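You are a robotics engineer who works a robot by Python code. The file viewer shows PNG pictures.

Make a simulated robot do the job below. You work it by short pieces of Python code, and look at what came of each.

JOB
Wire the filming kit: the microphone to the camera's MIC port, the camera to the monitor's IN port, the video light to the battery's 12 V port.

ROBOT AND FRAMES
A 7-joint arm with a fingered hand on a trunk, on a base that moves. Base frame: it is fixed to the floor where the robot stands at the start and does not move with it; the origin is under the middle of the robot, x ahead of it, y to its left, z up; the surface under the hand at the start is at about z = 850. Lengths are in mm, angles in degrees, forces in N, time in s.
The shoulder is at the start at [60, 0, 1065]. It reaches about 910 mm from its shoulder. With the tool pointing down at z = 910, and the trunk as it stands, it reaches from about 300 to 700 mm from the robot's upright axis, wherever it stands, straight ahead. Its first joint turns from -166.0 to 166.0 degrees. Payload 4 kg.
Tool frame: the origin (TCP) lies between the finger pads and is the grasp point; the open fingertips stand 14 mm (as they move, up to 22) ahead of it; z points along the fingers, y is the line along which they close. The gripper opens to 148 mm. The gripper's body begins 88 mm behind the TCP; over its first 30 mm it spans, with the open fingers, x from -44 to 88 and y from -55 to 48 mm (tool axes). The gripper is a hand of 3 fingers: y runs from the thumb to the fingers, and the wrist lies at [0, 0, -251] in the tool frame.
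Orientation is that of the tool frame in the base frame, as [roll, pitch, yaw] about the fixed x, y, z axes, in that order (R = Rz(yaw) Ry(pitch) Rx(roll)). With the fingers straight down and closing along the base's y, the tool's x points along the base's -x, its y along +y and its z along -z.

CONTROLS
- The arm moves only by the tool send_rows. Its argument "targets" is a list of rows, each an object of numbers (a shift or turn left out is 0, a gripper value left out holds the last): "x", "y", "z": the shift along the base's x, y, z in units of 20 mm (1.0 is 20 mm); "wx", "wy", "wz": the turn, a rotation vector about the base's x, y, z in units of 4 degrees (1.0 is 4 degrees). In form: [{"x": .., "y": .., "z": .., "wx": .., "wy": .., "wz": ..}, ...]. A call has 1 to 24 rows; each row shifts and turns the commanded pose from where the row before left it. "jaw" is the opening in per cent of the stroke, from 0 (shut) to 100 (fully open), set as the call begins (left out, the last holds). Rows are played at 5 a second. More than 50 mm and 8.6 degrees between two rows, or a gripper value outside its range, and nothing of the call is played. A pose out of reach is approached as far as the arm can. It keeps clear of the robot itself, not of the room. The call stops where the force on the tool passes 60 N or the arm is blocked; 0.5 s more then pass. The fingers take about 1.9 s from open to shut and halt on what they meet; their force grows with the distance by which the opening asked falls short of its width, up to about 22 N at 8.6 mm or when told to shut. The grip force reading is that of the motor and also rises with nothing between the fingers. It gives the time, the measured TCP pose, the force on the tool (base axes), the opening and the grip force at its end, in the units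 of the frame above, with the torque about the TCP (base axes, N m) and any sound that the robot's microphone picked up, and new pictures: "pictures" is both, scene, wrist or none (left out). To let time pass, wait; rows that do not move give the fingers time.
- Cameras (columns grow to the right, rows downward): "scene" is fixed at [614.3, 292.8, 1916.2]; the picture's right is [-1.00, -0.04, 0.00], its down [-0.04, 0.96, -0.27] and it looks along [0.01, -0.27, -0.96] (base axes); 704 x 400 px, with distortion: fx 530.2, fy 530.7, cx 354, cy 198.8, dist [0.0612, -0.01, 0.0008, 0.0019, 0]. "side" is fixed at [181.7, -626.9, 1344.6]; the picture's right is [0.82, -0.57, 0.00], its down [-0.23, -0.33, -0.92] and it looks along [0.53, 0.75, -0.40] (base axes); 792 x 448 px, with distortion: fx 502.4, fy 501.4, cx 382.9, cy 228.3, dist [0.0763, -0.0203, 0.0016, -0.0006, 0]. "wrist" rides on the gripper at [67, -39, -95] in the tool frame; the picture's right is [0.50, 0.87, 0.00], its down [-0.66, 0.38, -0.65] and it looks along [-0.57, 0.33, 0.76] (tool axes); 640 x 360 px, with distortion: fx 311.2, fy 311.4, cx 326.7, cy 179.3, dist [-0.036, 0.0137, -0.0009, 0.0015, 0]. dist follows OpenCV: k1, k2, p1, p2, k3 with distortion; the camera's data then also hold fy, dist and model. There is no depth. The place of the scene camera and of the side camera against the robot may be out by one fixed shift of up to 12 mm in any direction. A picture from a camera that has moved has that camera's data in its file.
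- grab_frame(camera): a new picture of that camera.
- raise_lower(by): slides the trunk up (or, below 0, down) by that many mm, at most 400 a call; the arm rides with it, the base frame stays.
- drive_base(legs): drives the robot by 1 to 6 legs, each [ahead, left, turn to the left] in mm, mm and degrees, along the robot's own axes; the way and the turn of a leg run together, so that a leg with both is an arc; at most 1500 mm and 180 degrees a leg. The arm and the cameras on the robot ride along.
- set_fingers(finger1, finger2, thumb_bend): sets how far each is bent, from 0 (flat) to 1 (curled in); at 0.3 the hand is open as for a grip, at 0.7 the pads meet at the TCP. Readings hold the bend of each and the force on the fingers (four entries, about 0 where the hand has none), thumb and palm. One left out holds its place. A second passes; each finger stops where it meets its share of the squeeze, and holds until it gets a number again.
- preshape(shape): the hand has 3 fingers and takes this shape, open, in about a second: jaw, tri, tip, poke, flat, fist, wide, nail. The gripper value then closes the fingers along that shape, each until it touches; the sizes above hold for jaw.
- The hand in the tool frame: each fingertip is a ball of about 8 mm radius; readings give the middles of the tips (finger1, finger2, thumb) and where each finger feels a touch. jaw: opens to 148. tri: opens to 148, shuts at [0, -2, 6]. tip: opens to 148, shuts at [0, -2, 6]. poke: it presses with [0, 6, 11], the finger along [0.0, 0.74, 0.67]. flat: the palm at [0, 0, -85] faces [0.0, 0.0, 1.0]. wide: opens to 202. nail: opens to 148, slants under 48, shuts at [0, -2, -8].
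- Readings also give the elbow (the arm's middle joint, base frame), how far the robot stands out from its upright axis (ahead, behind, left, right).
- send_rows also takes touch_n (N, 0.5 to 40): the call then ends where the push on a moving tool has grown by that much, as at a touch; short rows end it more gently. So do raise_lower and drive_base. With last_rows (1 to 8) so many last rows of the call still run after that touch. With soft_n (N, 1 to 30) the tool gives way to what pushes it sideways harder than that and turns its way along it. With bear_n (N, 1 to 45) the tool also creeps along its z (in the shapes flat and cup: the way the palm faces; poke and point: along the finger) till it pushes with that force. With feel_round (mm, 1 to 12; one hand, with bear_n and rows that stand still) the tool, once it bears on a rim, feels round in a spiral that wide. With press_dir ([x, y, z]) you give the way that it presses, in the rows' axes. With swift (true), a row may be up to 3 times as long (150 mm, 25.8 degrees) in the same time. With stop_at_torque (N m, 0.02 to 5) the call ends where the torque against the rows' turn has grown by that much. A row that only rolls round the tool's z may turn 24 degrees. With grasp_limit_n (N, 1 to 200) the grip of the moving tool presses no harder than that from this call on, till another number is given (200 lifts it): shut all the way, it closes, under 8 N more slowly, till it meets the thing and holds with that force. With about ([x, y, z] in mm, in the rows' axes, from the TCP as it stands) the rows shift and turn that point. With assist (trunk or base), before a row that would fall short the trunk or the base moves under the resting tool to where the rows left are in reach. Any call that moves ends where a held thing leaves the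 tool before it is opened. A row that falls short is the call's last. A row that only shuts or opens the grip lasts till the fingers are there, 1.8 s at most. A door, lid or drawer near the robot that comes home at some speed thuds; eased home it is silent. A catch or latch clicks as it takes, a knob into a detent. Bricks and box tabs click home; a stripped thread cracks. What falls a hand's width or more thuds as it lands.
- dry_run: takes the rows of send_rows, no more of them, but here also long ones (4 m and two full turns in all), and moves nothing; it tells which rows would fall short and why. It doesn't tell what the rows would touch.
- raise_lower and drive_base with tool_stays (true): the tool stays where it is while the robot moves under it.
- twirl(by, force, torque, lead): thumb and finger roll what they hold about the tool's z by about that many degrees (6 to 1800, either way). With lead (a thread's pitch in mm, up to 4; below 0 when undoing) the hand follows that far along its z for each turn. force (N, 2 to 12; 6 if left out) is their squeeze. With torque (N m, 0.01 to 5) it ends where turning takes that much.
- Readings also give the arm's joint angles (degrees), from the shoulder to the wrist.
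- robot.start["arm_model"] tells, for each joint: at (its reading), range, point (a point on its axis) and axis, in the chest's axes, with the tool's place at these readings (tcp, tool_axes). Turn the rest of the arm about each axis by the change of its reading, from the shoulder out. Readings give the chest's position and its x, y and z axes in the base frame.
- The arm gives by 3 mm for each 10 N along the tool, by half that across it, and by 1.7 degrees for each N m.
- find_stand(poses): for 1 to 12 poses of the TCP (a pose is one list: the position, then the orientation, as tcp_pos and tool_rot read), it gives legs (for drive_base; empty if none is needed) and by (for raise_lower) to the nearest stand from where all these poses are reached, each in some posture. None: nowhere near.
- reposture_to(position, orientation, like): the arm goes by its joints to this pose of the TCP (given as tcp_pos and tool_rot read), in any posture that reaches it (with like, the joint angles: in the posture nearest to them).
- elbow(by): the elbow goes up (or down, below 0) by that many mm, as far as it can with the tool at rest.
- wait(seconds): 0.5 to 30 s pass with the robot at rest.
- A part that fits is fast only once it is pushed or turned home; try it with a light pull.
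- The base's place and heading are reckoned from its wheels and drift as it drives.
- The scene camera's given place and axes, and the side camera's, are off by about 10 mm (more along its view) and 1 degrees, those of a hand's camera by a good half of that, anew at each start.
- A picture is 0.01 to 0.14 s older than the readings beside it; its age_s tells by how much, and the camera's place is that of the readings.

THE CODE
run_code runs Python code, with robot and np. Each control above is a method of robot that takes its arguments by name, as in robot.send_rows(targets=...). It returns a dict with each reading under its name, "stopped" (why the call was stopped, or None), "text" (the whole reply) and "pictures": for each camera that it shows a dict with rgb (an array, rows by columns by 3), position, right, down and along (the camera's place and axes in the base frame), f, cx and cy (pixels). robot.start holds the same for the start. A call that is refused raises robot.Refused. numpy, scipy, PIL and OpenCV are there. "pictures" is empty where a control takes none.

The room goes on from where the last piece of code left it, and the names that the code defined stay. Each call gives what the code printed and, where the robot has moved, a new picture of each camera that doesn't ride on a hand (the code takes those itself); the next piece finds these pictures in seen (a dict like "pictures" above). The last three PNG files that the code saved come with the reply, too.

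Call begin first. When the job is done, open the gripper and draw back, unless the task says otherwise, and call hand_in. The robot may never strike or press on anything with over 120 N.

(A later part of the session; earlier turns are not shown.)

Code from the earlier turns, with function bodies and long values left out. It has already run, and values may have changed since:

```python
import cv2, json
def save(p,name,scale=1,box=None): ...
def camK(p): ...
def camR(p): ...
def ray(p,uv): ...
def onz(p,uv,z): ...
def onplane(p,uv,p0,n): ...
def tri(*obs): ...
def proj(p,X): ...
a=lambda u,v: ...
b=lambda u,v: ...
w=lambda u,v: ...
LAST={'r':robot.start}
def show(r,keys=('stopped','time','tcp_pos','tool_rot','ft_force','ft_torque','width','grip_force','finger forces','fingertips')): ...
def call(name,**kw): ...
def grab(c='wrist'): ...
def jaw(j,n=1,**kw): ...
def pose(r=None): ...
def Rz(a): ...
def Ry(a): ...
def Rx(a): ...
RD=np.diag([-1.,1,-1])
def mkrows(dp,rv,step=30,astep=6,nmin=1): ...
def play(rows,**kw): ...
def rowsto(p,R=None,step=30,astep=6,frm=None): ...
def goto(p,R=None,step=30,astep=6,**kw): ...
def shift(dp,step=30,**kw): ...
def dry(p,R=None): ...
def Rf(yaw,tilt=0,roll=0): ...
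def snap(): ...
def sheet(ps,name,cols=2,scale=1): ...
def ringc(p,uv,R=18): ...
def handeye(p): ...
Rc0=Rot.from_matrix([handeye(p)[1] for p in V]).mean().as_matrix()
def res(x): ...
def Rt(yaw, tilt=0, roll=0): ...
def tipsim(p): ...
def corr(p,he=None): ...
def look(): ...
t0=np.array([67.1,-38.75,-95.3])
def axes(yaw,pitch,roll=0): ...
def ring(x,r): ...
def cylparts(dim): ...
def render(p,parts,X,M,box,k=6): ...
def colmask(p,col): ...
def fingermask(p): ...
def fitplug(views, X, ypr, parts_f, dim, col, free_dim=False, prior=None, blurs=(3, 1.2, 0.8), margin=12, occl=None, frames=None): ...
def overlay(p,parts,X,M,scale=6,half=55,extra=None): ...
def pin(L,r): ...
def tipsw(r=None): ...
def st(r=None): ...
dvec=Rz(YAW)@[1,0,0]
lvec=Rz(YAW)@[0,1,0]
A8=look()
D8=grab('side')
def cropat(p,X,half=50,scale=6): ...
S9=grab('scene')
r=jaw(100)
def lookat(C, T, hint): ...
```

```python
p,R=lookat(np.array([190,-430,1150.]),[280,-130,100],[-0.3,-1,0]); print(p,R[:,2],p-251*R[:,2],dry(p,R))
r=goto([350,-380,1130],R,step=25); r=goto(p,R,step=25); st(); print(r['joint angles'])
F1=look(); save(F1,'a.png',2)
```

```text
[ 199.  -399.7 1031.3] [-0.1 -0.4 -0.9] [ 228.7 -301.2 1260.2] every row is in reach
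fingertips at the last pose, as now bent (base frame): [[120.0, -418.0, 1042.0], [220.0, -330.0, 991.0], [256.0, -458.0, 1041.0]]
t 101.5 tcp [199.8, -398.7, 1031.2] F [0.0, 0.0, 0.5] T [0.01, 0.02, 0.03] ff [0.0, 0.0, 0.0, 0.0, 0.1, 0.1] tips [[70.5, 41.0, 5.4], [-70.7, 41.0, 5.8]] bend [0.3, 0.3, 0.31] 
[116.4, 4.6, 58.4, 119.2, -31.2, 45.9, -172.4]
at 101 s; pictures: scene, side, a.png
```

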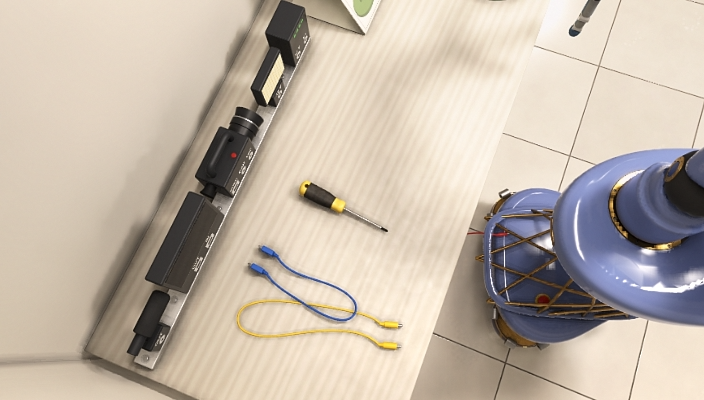

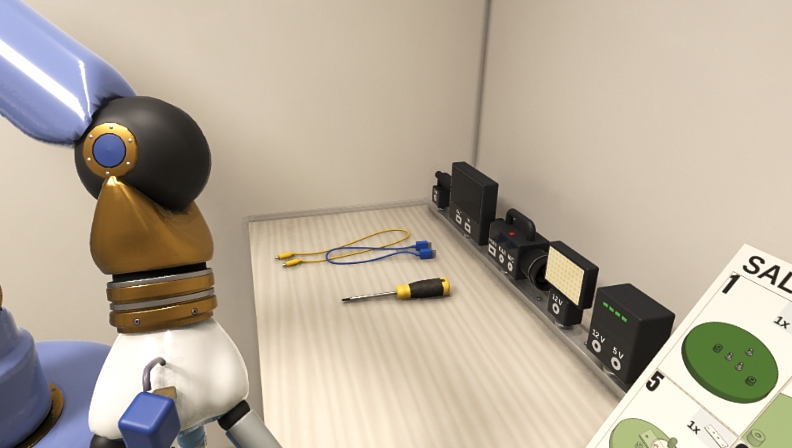

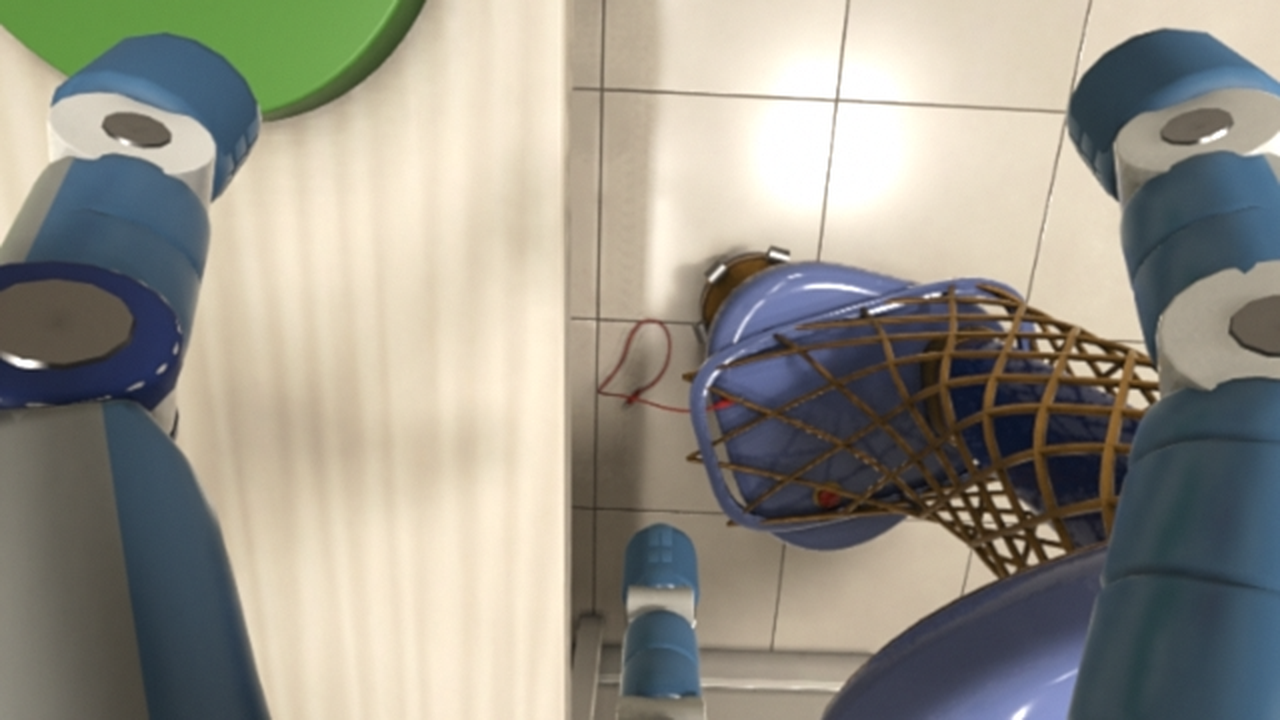

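```python
sc=lambda u,v:(420+(u+.5)/5-.5,160+(v+.5)/5-.5)
print('deck plug',tri((S9,sc(415,372)),(F1,w(722,405))))
def dl(X): return np.array([X@dvec,X@lvec,X[2]])
for k,uv in dict(plug=(632,399),far=(599,390),loop=(650,321),leg=(590,620)).items():
    X=onz(F1,w(*uv),4); print(k,X,dl(X))
print('edge',dl(onz(F1,w(568,100),850)),dl(onz(F1,w(570,600),850)))
print('lid',dl(onz(F1,w(300,115),870)),dl(onz(F1,w(420,10),870)))
save(F1,'a.png',8,(280,140,400,240))
print(robot.find_stand(poses=[[330,-130,10,-180,0,-180]])['text'])
```

```text
deck plug (array([180.2, -72.9, 276.1]), array([18.3, 18.3]))
plug [364.  -33.9   4. ] [354.5  89.6   4. ]
far [420.2 -70.    4. ] [419.4  74.3   4. ]
loop [ 285.1 -173.6    4. ] [326.7 -68.5   4. ]
leg [609.6 439.5   4. ] [427.9 617.8   4. ]
edge [ 364.9 -370.5  850. ] [ 361.5 -108.6  850. ]
lid [ 474.6 -358.2  870. ] [ 421.7 -399.7  870. ]
legs: []
by: -400.0
at 101 s; pictures: scene, side, a.png
```

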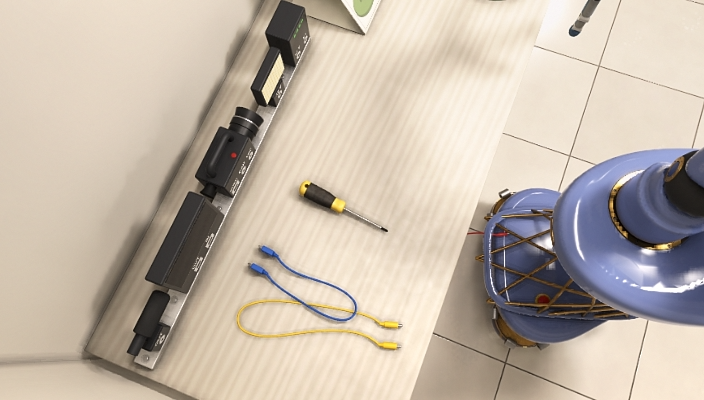

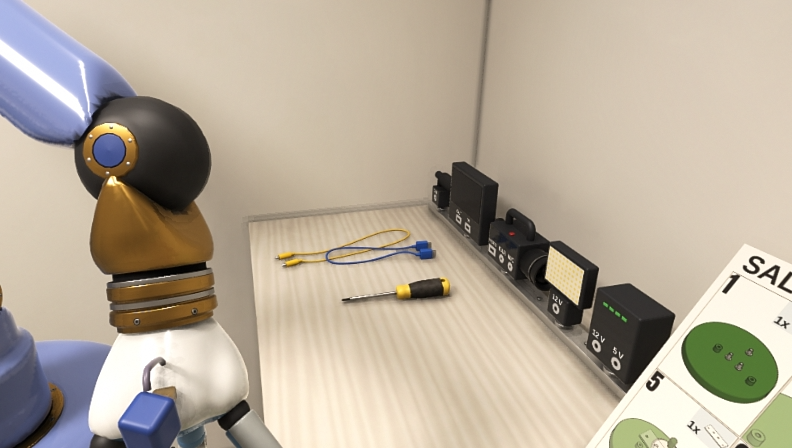

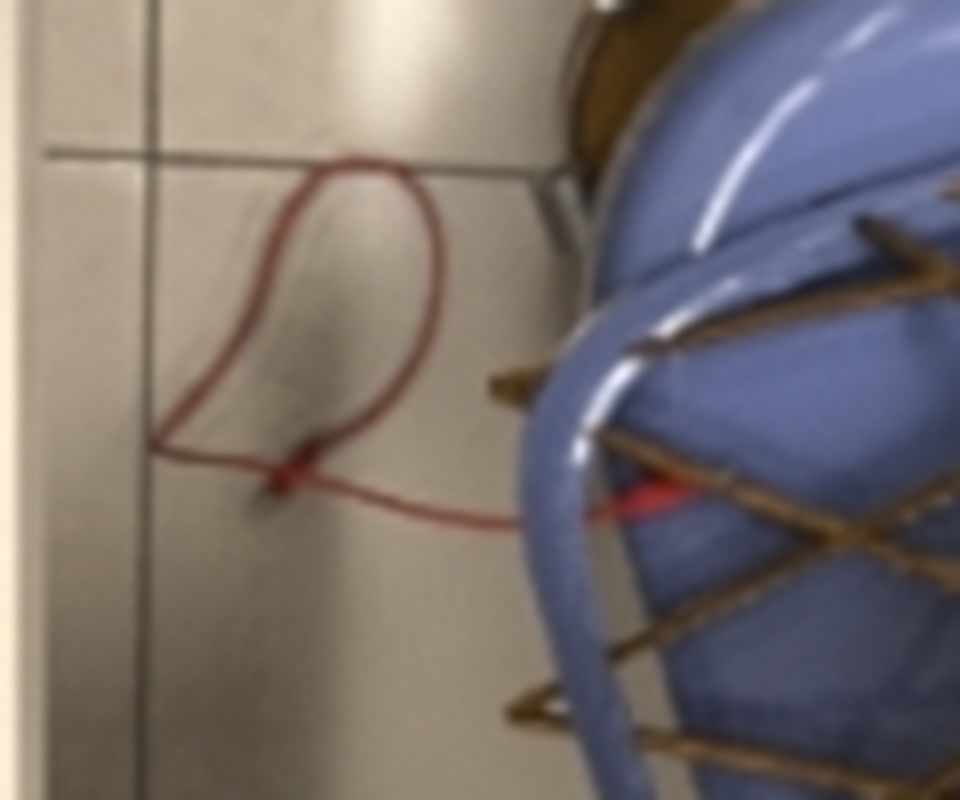

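```python
r=goto([220,-420,1100],Rf(20,0),step=25)
r=goto([220,-420,1100],Rf(-70,0),step=25); F2=look()
r=goto([150,-450,1100],Rf(-150,10),step=25); F3=look()
r=goto([100,-470,1100],Rf(-190,15),step=25); F4=look(); st(); print(r['joint angles'])
sheet([F2['rgb'][::-1,::-1],F3['rgb'][::-1,::-1],F4['rgb'][::-1,::-1]],'a.png',2,1.1)
```

```text
t 112.2 tcp [98.6, -471.4, 1100.4] F [0.7, 0.1, -0.8] T [0.04, 0.03, 0.03] ff [0.0, 0.0, 0.0, 0.0, 0.1, 0.0] tips [[70.5, 41.0, 5.4], [-70.7, 41.0, 5.8]] bend [0.3, 0.3, 0.31] 
[84.8, 23.7, 9.8, 75.8, -17.3, 87.3, 56.5]
at 112 s; pictures: scene, side, a.png
```

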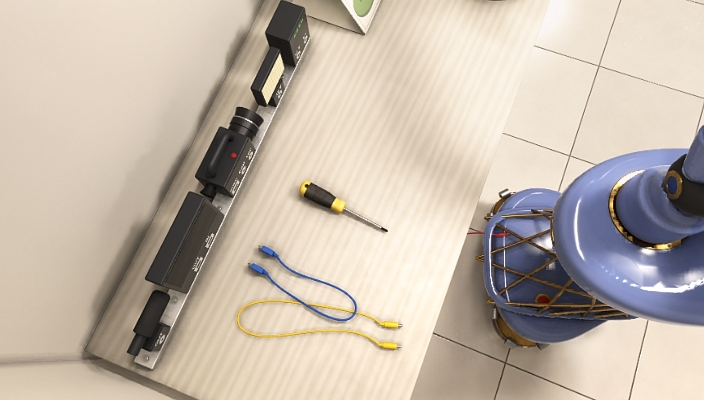

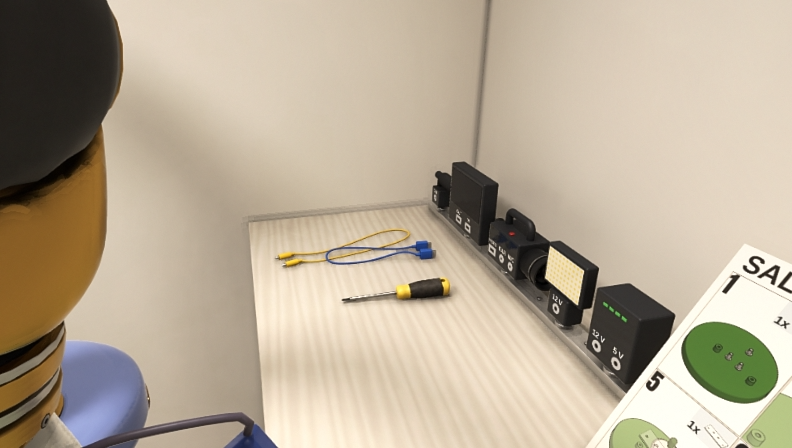

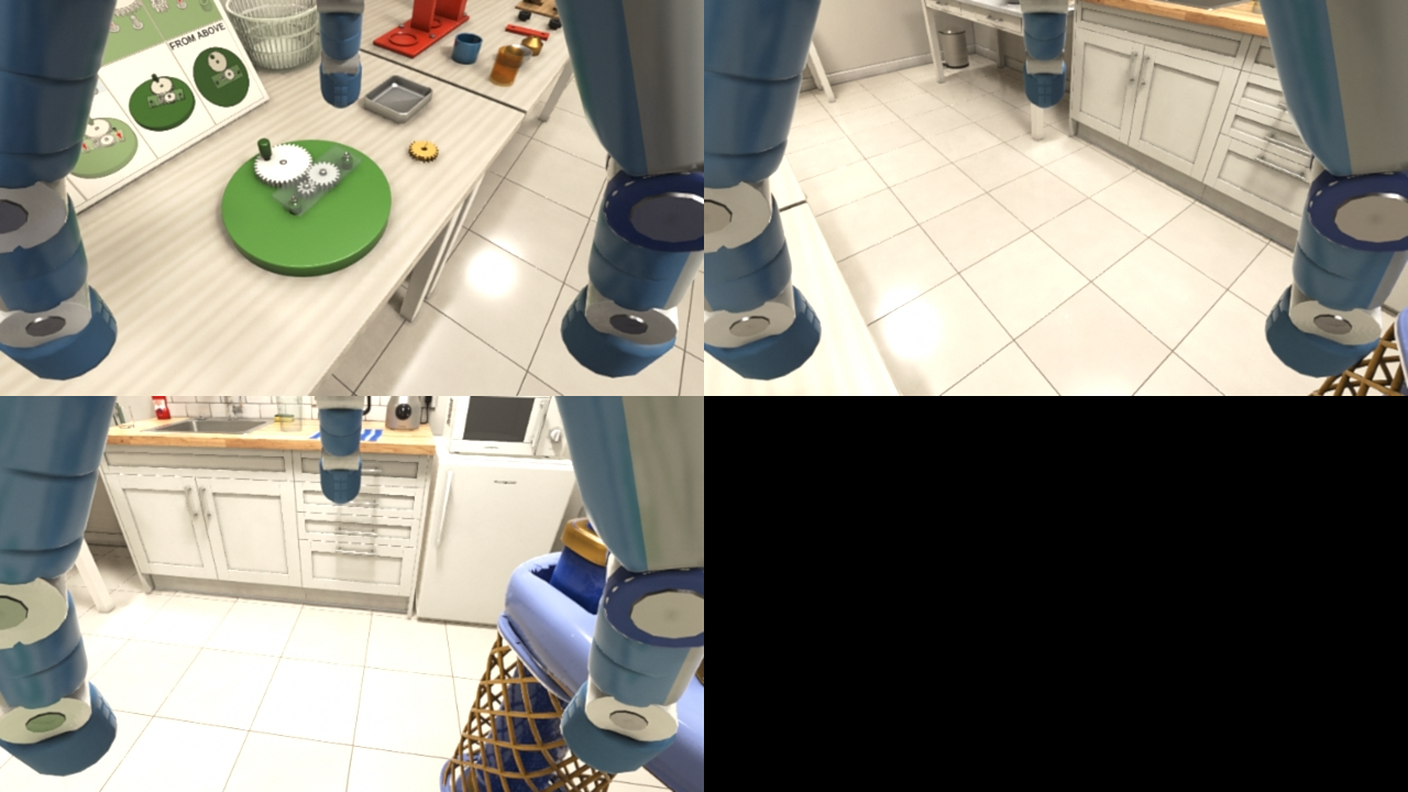

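```python
print(dl(onz(F4,(639-380/1.1,359-(620-396)/1.1),0)))
r=goto([250,-380,1150],Rf(-100,0),step=25)
r=goto([380,-150,1150],Rf(-10,0),step=25); print(r['joint angles'])
r=call('drive_base',legs=[[-200,0,0]]); print(r['text'])
save(r['pictures']['scene'],'a.png',4,(420,140,704,380))
```

```text
[-1154.4  -413.      0. ]
[68.7, -1.5, 42.8, 97.5, 1.0, 84.0, -75.9]
time: 120.9
tcp_pos: [181.5, -149.8, 1150.9]
tool_rot: [180.0, -0.4, 139.8]
ft_force: [-0.4, -0.4, -0.9]
ft_torque: [0.02, 0.05, 0.0]
width: 146.5
grip_force: 0.0
shape: jaw
bend: [0.3, 0.3, 0.31]
finger forces: [0.0, 0.0, 0.0, 0.0, 0.2, 0.1]
fingertips: [[70.5, 41.0, 5.4], [-70.7, 41.0, 5.8], [-0.1, -82.3, 6.1]]
joint angles: [68.7, -1.5, 42.8, 97.6, 1.1, 83.9, -75.9]
elbow: [-112.1, -8.8, 1403.0]
trunk travel left (down, up): [-500.0, 90.0]
robot x, y, heading: [-197.9, -2.1, 0.2]
stands out: [473.0, 320.0, 324.0, 264.0]
chest position: [-199.8, -2.4, 1064.8]
chest axes: [[1.0, 0.001, -0.0006], [-0.001, 1.0, 0.0], [0.0006, 0.0, 1.0]]
at 121 s; pictures: scene, side, a.png
```

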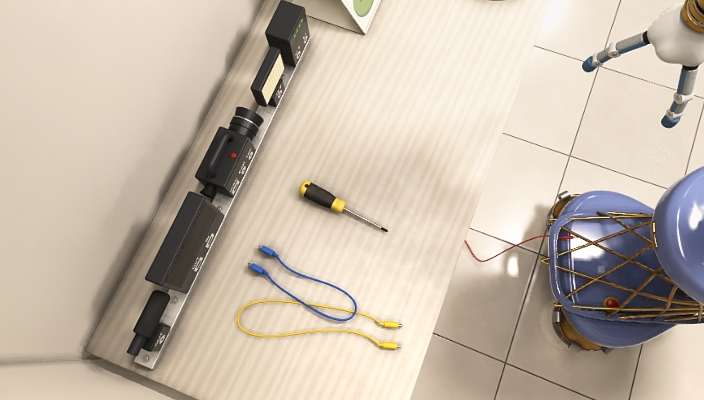

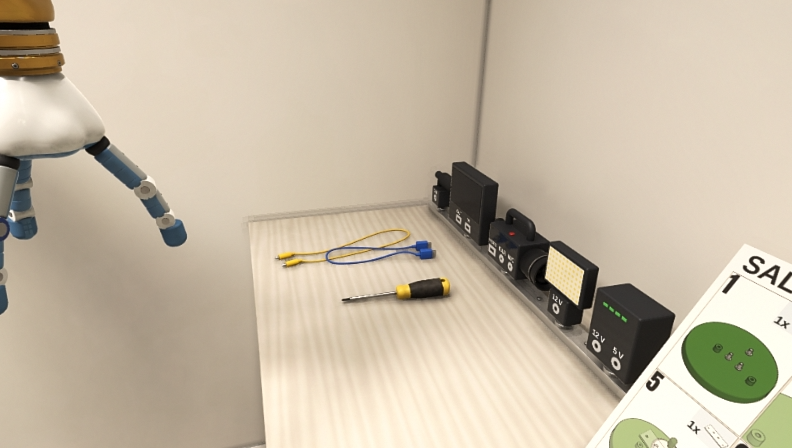

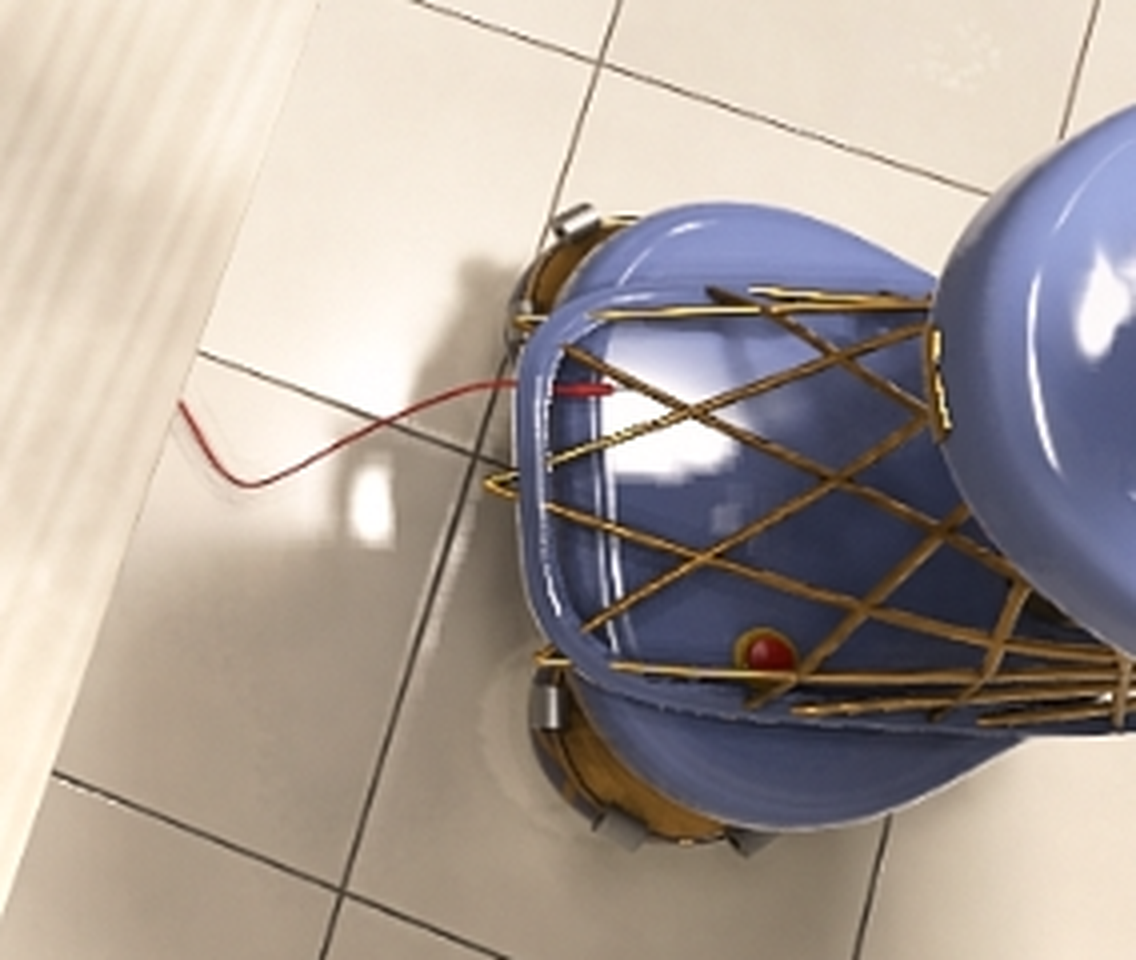

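```python
r=call('drive_base',legs=[[-300,0,0]]); show(r,('stopped','tcp_pos','robot x, y, heading'))
save(r['pictures']['scene'],'a.png',4,(420,140,704,380))
p,R=pose()
r=goto(p+[0,60,-100],Rf(-10,-25),step=25); F5=look(); save(F5,'b.png',2)
```

```text
stopped: None; tcp_pos: [-115.5, -149.4, 1150.5]; robot x, y, heading: [-499.3, -2.3, 0.1]
at 125 s; pictures: scene, side, a.png, b.png
```

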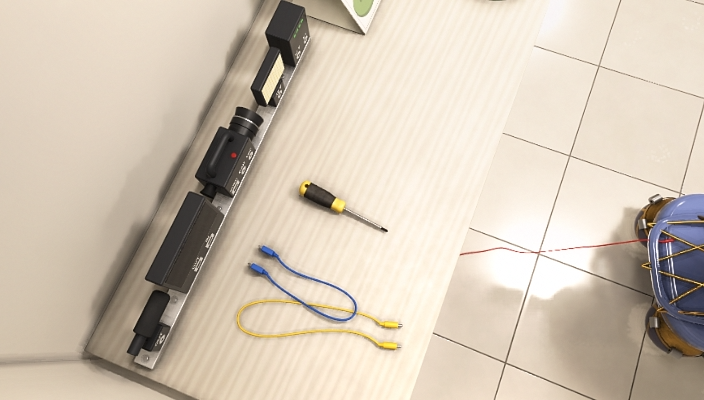

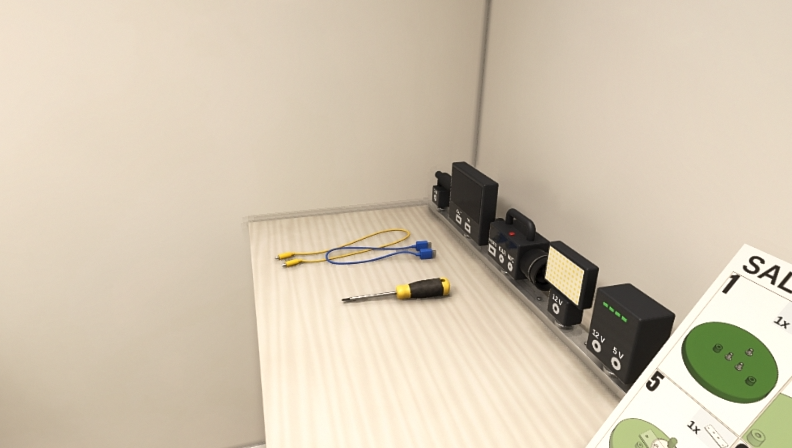

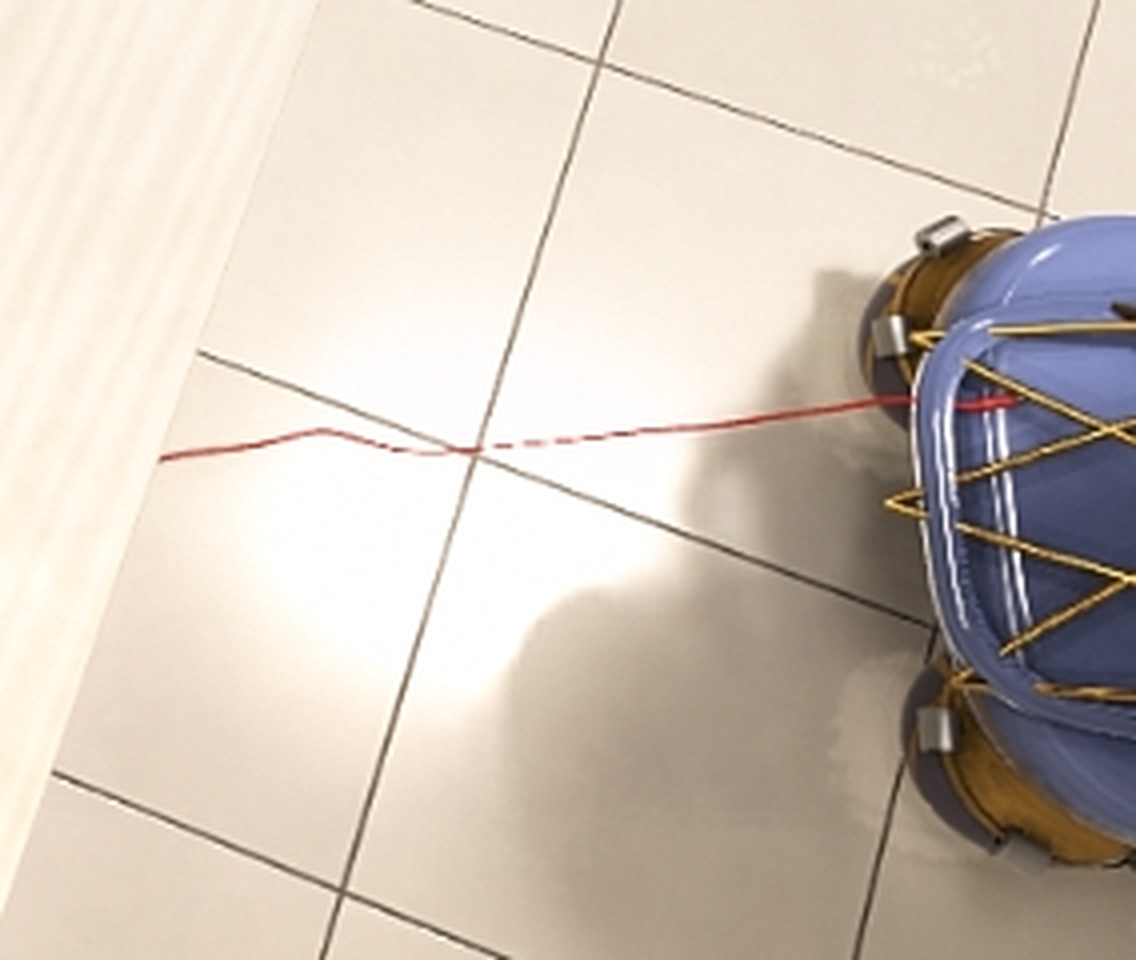

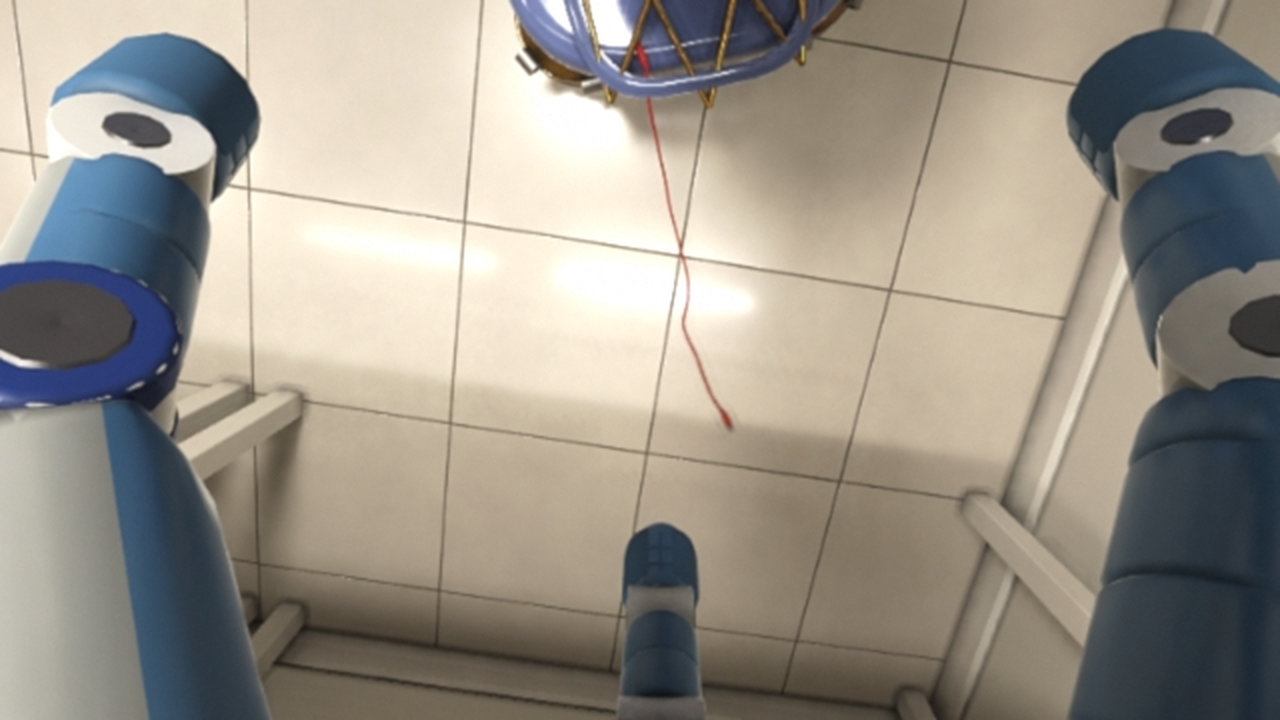

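```python
for k,uv in dict(plug=(727,420),kink=(684,322),mid=(683,255)).items(): print(k,onz(F5,w(*uv),4))
r=call('raise_lower',by=-300); print(r['text'])
p,R=lookat(np.array([-100,-330,650.]),[-280,-70,200],[0,-1,0]); print(p,R[:,2],p-251*R[:,2],dry(p,R))
```

```text
plug [333.1 -34.8   4. ]
kink [120.8 -87.1   4. ]
mid [ -4.9 -68.6   4. ]
time: 129.4
tcp_pos: [-117.3, -88.4, 752.1]
tool_rot: [-166.9, -21.4, 137.4]
ft_force: [-0.3, -0.3, 0.1]
ft_torque: [0.04, 0.01, 0.01]
width: 146.5
grip_force: 0.1
shape: jaw
bend: [0.3, 0.3, 0.31]
finger forces: [0.0, 0.0, 0.0, 0.0, 0.1, 0.0]
fingertips: [[70.5, 41.0, 5.4], [-70.7, 41.0, 5.8], [-0.1, -82.3, 6.1]]
joint angles: [52.1, 21.7, 48.0, 98.1, -12.7, 92.4, -50.0]
elbow: [-324.9, -101.7, 1067.3]
trunk travel left (down, up): [-200.0, 390.0]
robot x, y, heading: [-498.9, -2.3, 0.1]
stands out: [535.0, 321.0, 324.0, 262.0]
chest position: [-498.9, -1.9, 764.7]
chest axes: [[1.0, 0.0043, 0.0], [-0.0043, 1.0, 0.0], [0.0, 0.0, 1.0]]
[-140.9 -275.2  548. ] [-0.4 -0.2 -0.9] [ -49.8 -220.4  775.4] every row is in reach
fingertips at the last pose, as now bent (base frame): [[-206.0, -317.0, 576.0], [-150.0, -197.0, 525.0], [-74.0, -317.0, 524.0]]
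at 129 s; pictures: scene, side
```

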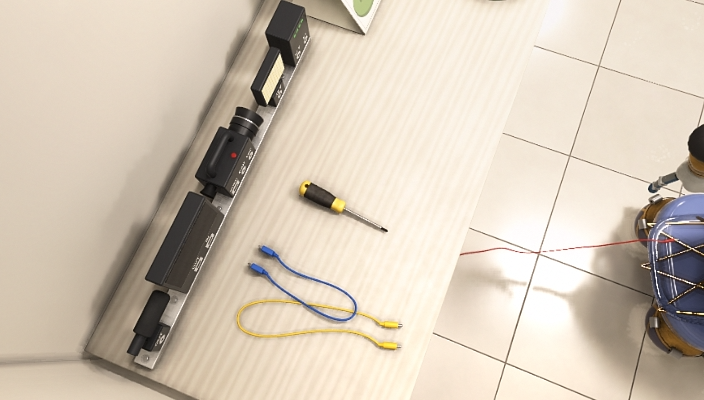

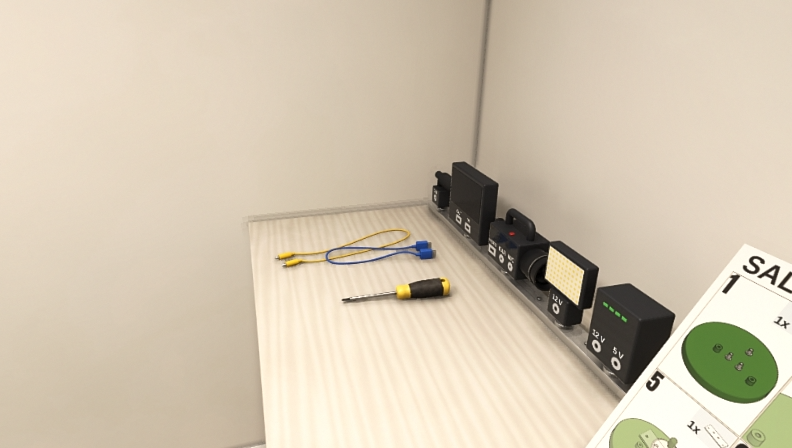

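```python
r=goto(p,R,step=25); st(); F6=look()
p,R=lookat(np.array([-90,-380,420.]),[-200,-70,130],[0,-1,0]); print(p,R[:,2],p-251*R[:,2]); t=dry(p,R); print(t)
if t.startswith('every'):
    r=goto(p,R,step=25); st(); print(r['joint angles'])
F7=look()
save(F6,'a.png',2); save(F7,'b.png',2)
```

```text
t 133.3 tcp [-142.2, -275.5, 546.5] F [0.5, 0.5, -0.8] T [-0.01, -0.01, 0.01] ff [0.0, 0.0, 0.0, 0.0, 0.1, 0.0] tips [[70.5, 41.0, 5.4], [-70.7, 41.0, 5.8]] bend [0.3, 0.3, 0.31] 
[-121.8 -295.8  336.4] [-0.4  0.1 -0.9] [ -32.9 -314.   570.4]
every row is in reach
fingertips at the last pose, as now bent (base frame): [[-191.0, -336.0, 353.0], [-121.0, -214.0, 337.0], [-58.0, -337.0, 304.0]]
t 135.6 tcp [-120.6, -296.6, 336.3] F [0.3, 0.0, -1.0] T [-0.01, 0.03, 0.0] ff [0.0, 0.1, 0.1, 0.0, 0.1, 0.1] tips [[70.5, 41.0, 5.4], [-70.7, 41.0, 5.8]] bend [0.3, 0.3, 0.31] 
[65.0, 81.3, 41.8, 81.1, -62.1, 65.8, -149.3]
at 136 s; pictures: scene, side, a.png, b.png
```

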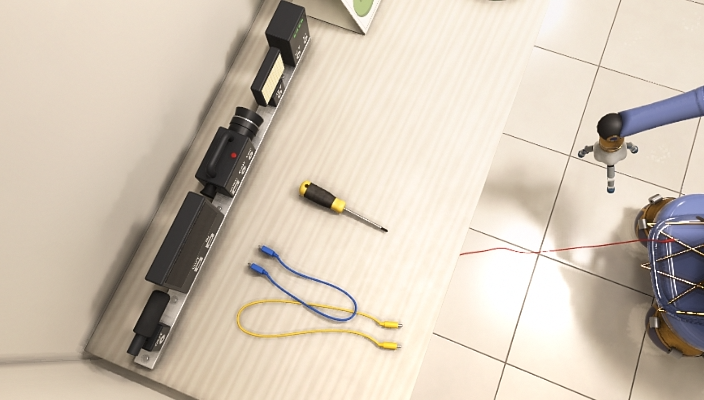

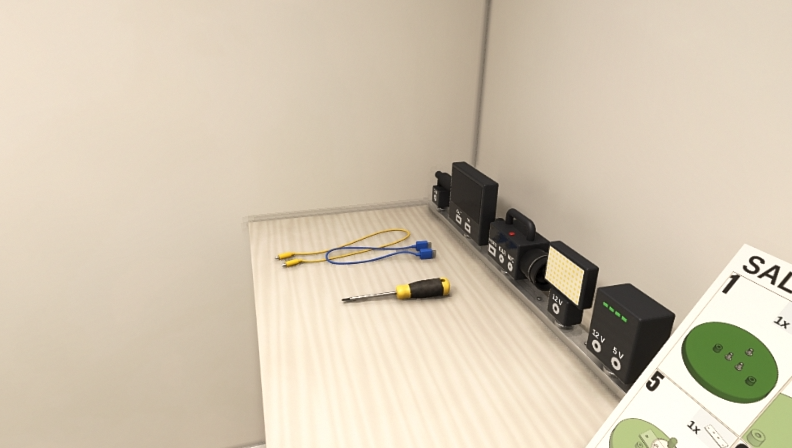

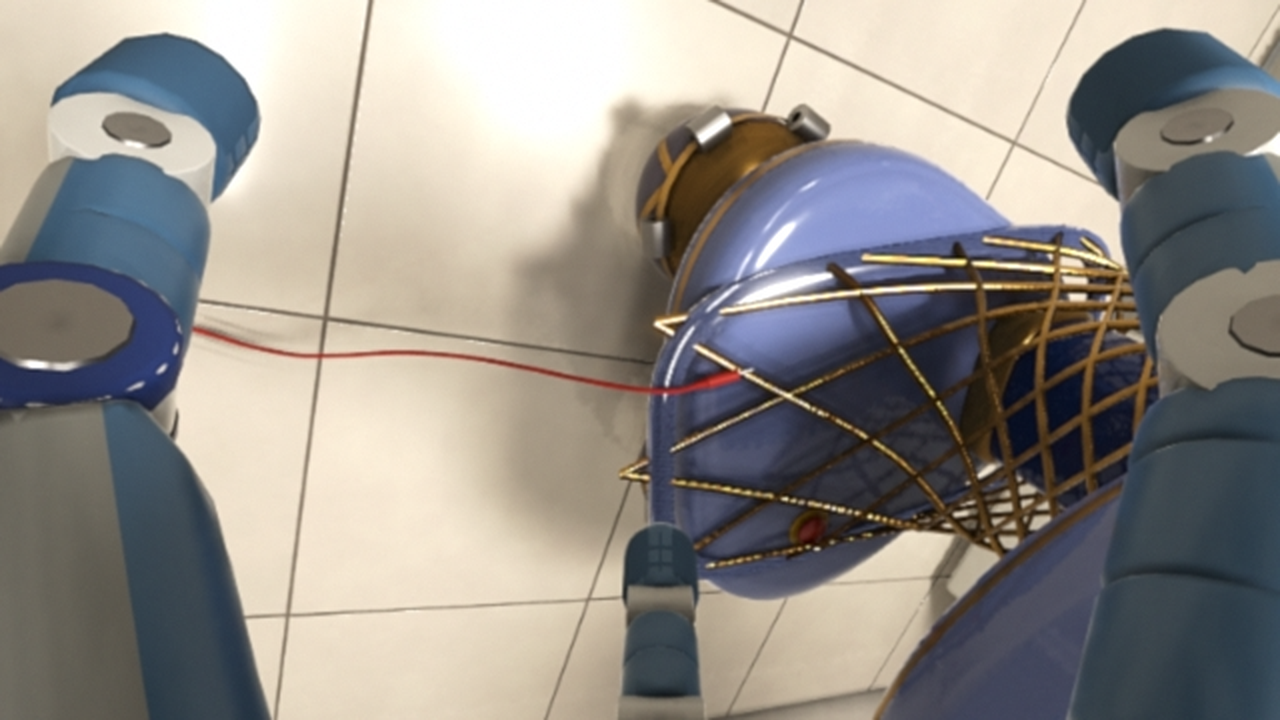

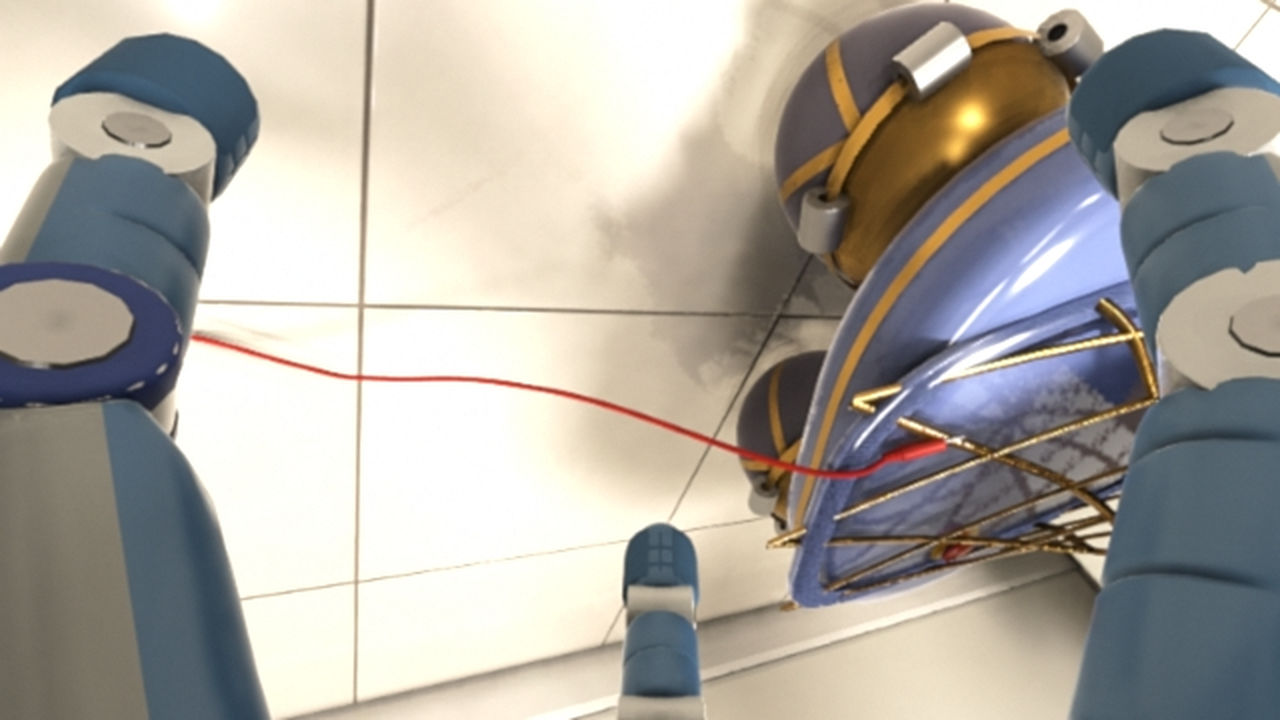

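```python
def redline(p,x0,x1,y0,y1):
    c=p['rgb'].astype(float); v=np.clip(c[...,0]-np.maximum(c[...,1],c[...,2])-40,0,None); out=[]
    for x in range(x0,x1):
        col=v[y0:y1,x]
        if col.sum()>5: out.append((x,y0+(col*np.arange(len(col))).sum()/col.sum()))
    return np.array(out)
L6=redline(F6,100,368,160,202); L7=redline(F7,100,400,160,240)
L7=np.r_[L7,[w(850,476),w(890,459),w(940,446)]]
R6=[ray(F6,u) for u in L6]; cur=[]
for u in list(L7[::20])+list(L7[-3:]):
    o,d=ray(F7,u); e=[abs(np.cross(d,d6)@(o-o6))/np.linalg.norm(np.cross(d,d6)) for o6,d6 in R6]
    j=int(np.argmin(e)); print(u,L6[j],round(e[j],1),tri((F7,u),(F6,L6[j]))[0])
```

```text
[100. 169.] [100.  165.3] 1.9 [105.2 -75.3   1.9]
[120.  174.3] [113.  169.3] 0.8 [ 81.5 -68.6  15.2]
[140.  180.1] [128.  173.4] 0.4 [ 55.3 -63.   31.8]
[160.  185.3] [143.  176.5] 0.2 [ 28.4 -60.3  50. ]
[180.  188.6] [158.  177.7] 0.3 [  0.9 -61.9  68.6]
[200.  189.2] [173.  177.2] 0.7 [-26.1 -64.6  82.4]
[220. 189.] [189.  176.2] 0.6 [-53.5 -67.8  95.2]
[240.  189.9] [204. 176.] 0.6 [-79.3 -69.6 108.2]
[260.  192.6] [218.  176.9] 0.4 [-103.2  -71.7  124.8]
[280.  196.1] [233.  178.2] 0.4 [-127.1  -72.3  140.5]
[300.  201.4] [247.  180.4] 0.1 [-148.7  -73.4  159.4]
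[320.  207.9] [261.  183.2] 0.1 [-169.3  -73.8  178.6]
[340. 215.] [275.  186.1] 0.5 [-188.6  -74.7  198.5]
[360.  222.2] [288.  188.9] 0.3 [-205.9  -76.8  218.5]
[380.  229.4] [302.  191.8] 0.4 [-223.5  -77.7  236.8]
[424.8 237.8] [333.  195.1] 0.4 [-264.8  -79.4  266.1]
[424.8 237.8] [333.  195.1] 0.4 [-264.8  -79.4  266.1]
[444.8 229.2] [350.  191.8] 0.1 [-295.1  -76.9  263. ]
[469.8 222.8] [367.  187.4] 1.7 [-322.7  -83.1  268.9]
at 136 s; pictures: none, as the robot has not moved
```

```python
r=goto([-30,-150,400],RD,step=25)
r=call('raise_lower',by=-120)
r=jaw(65)
print(dry([-7,-57,50],RD))
r=goto([-7,-57,170],RD,step=20); st(); print(r['joint angles'],r['elbow'])
F8=look(); im=F8['rgb'].copy()
for X in [(55.3,-63,31.8),(28.4,-60.3,50),(0.9,-61.9,68.6),(-26.1,-64.6,82.4),(-53.5,-67.8,95.2)]:
    u=proj(F8,X)[0]; cv2.circle(im,(int(u[0]),int(u[1])),3,(0,255,0),1)
save(im,'a.png',2)
```

```text
every row is in reach
fingertips at the last pose, as now bent (base frame): [[-54.0, -29.0, 44.0], [40.0, -29.0, 44.0], [-7.0, -112.0, 44.0]]
t 144.2 tcp [-7.2, -57.2, 170.2] F [0.4, 0.5, 1.2] T [-0.02, -0.03, 0.01] ff [0.0, 0.0, 0.0, 0.0, 0.0, 0.0] tips [[48.8, 27.5, 5.7], [-47.7, 27.9, 6.2]] bend [0.44, 0.44, 0.45] 
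[30.1, 74.6, 27.2, 98.1, -72.4, 27.4, -41.9] [-139.4, -153.7, 699.3]
at 144 s; pictures: scene, side, a.png
```

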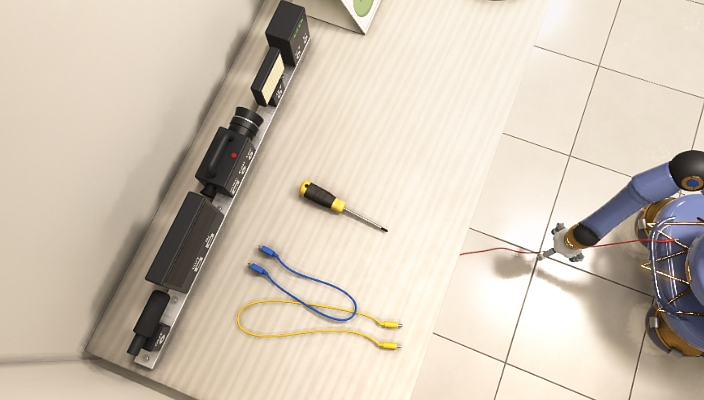

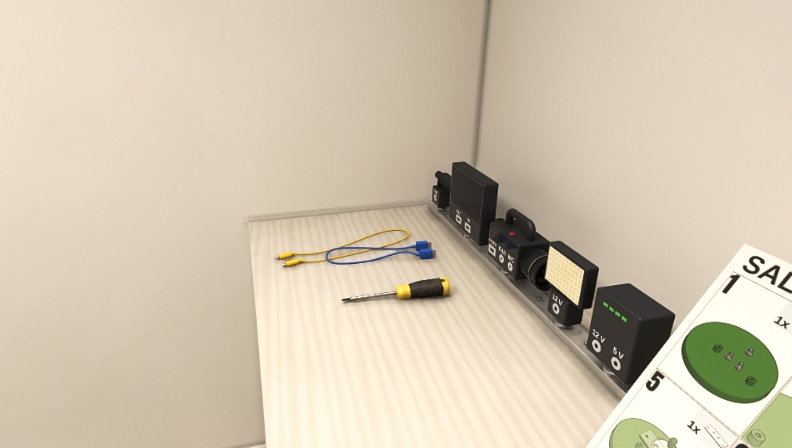

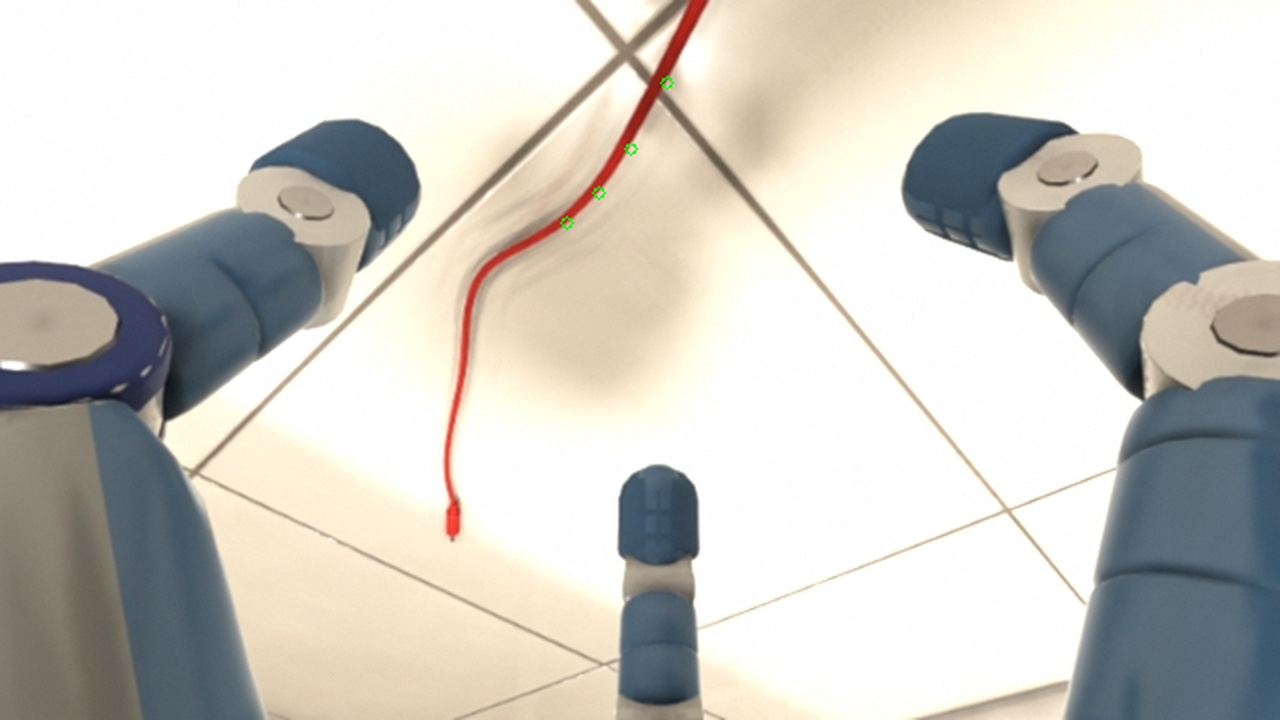

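```python
r=goto([-7,-58,48],RD,step=10); st(); Fa=look()
r=jaw(0,n=4); st(); Fb=look()
r=shift([0,0,50],step=8); st(); Fc=look()
sheet([Fa,Fb,Fc],'a.png',2,1.1)
```

```text
t 147.3 tcp [-8.0, -57.2, 47.2] F [-0.6, -0.6, -0.2] T [0.0, 0.01, 0.0] ff [0.0, 0.0, 0.1, 0.0, 0.0, 0.0] tips [[48.8, 27.5, 5.7], [-47.7, 27.9, 6.2]] bend [0.44, 0.44, 0.45] 
t 151.4 tcp [-8.0, -57.2, 46.9] F [0.01, -0.04, 0.0] T [0.01, 0.03, 0.01] ff [0.0, 0.0, 0.0, 0.0, 0.0, 0.0] tips [[5.0, 4.1, 5.9], [-4.8, 3.0, 6.0]] bend [0.71, 0.71, 0.7] 
t 153.3 tcp [-6.5, -59.2, 98.8] F [0.3, 0.2, -0.5] T [0.07, 0.01, -0.04] ff [0.0, 0.0, 0.0, 0.0, 0.1, 0.0] tips [[5.0, 4.1, 5.9], [-4.8, 3.0, 6.0]] bend [0.71, 0.71, 0.7]
at 153 s; pictures: scene, side, a.png
```

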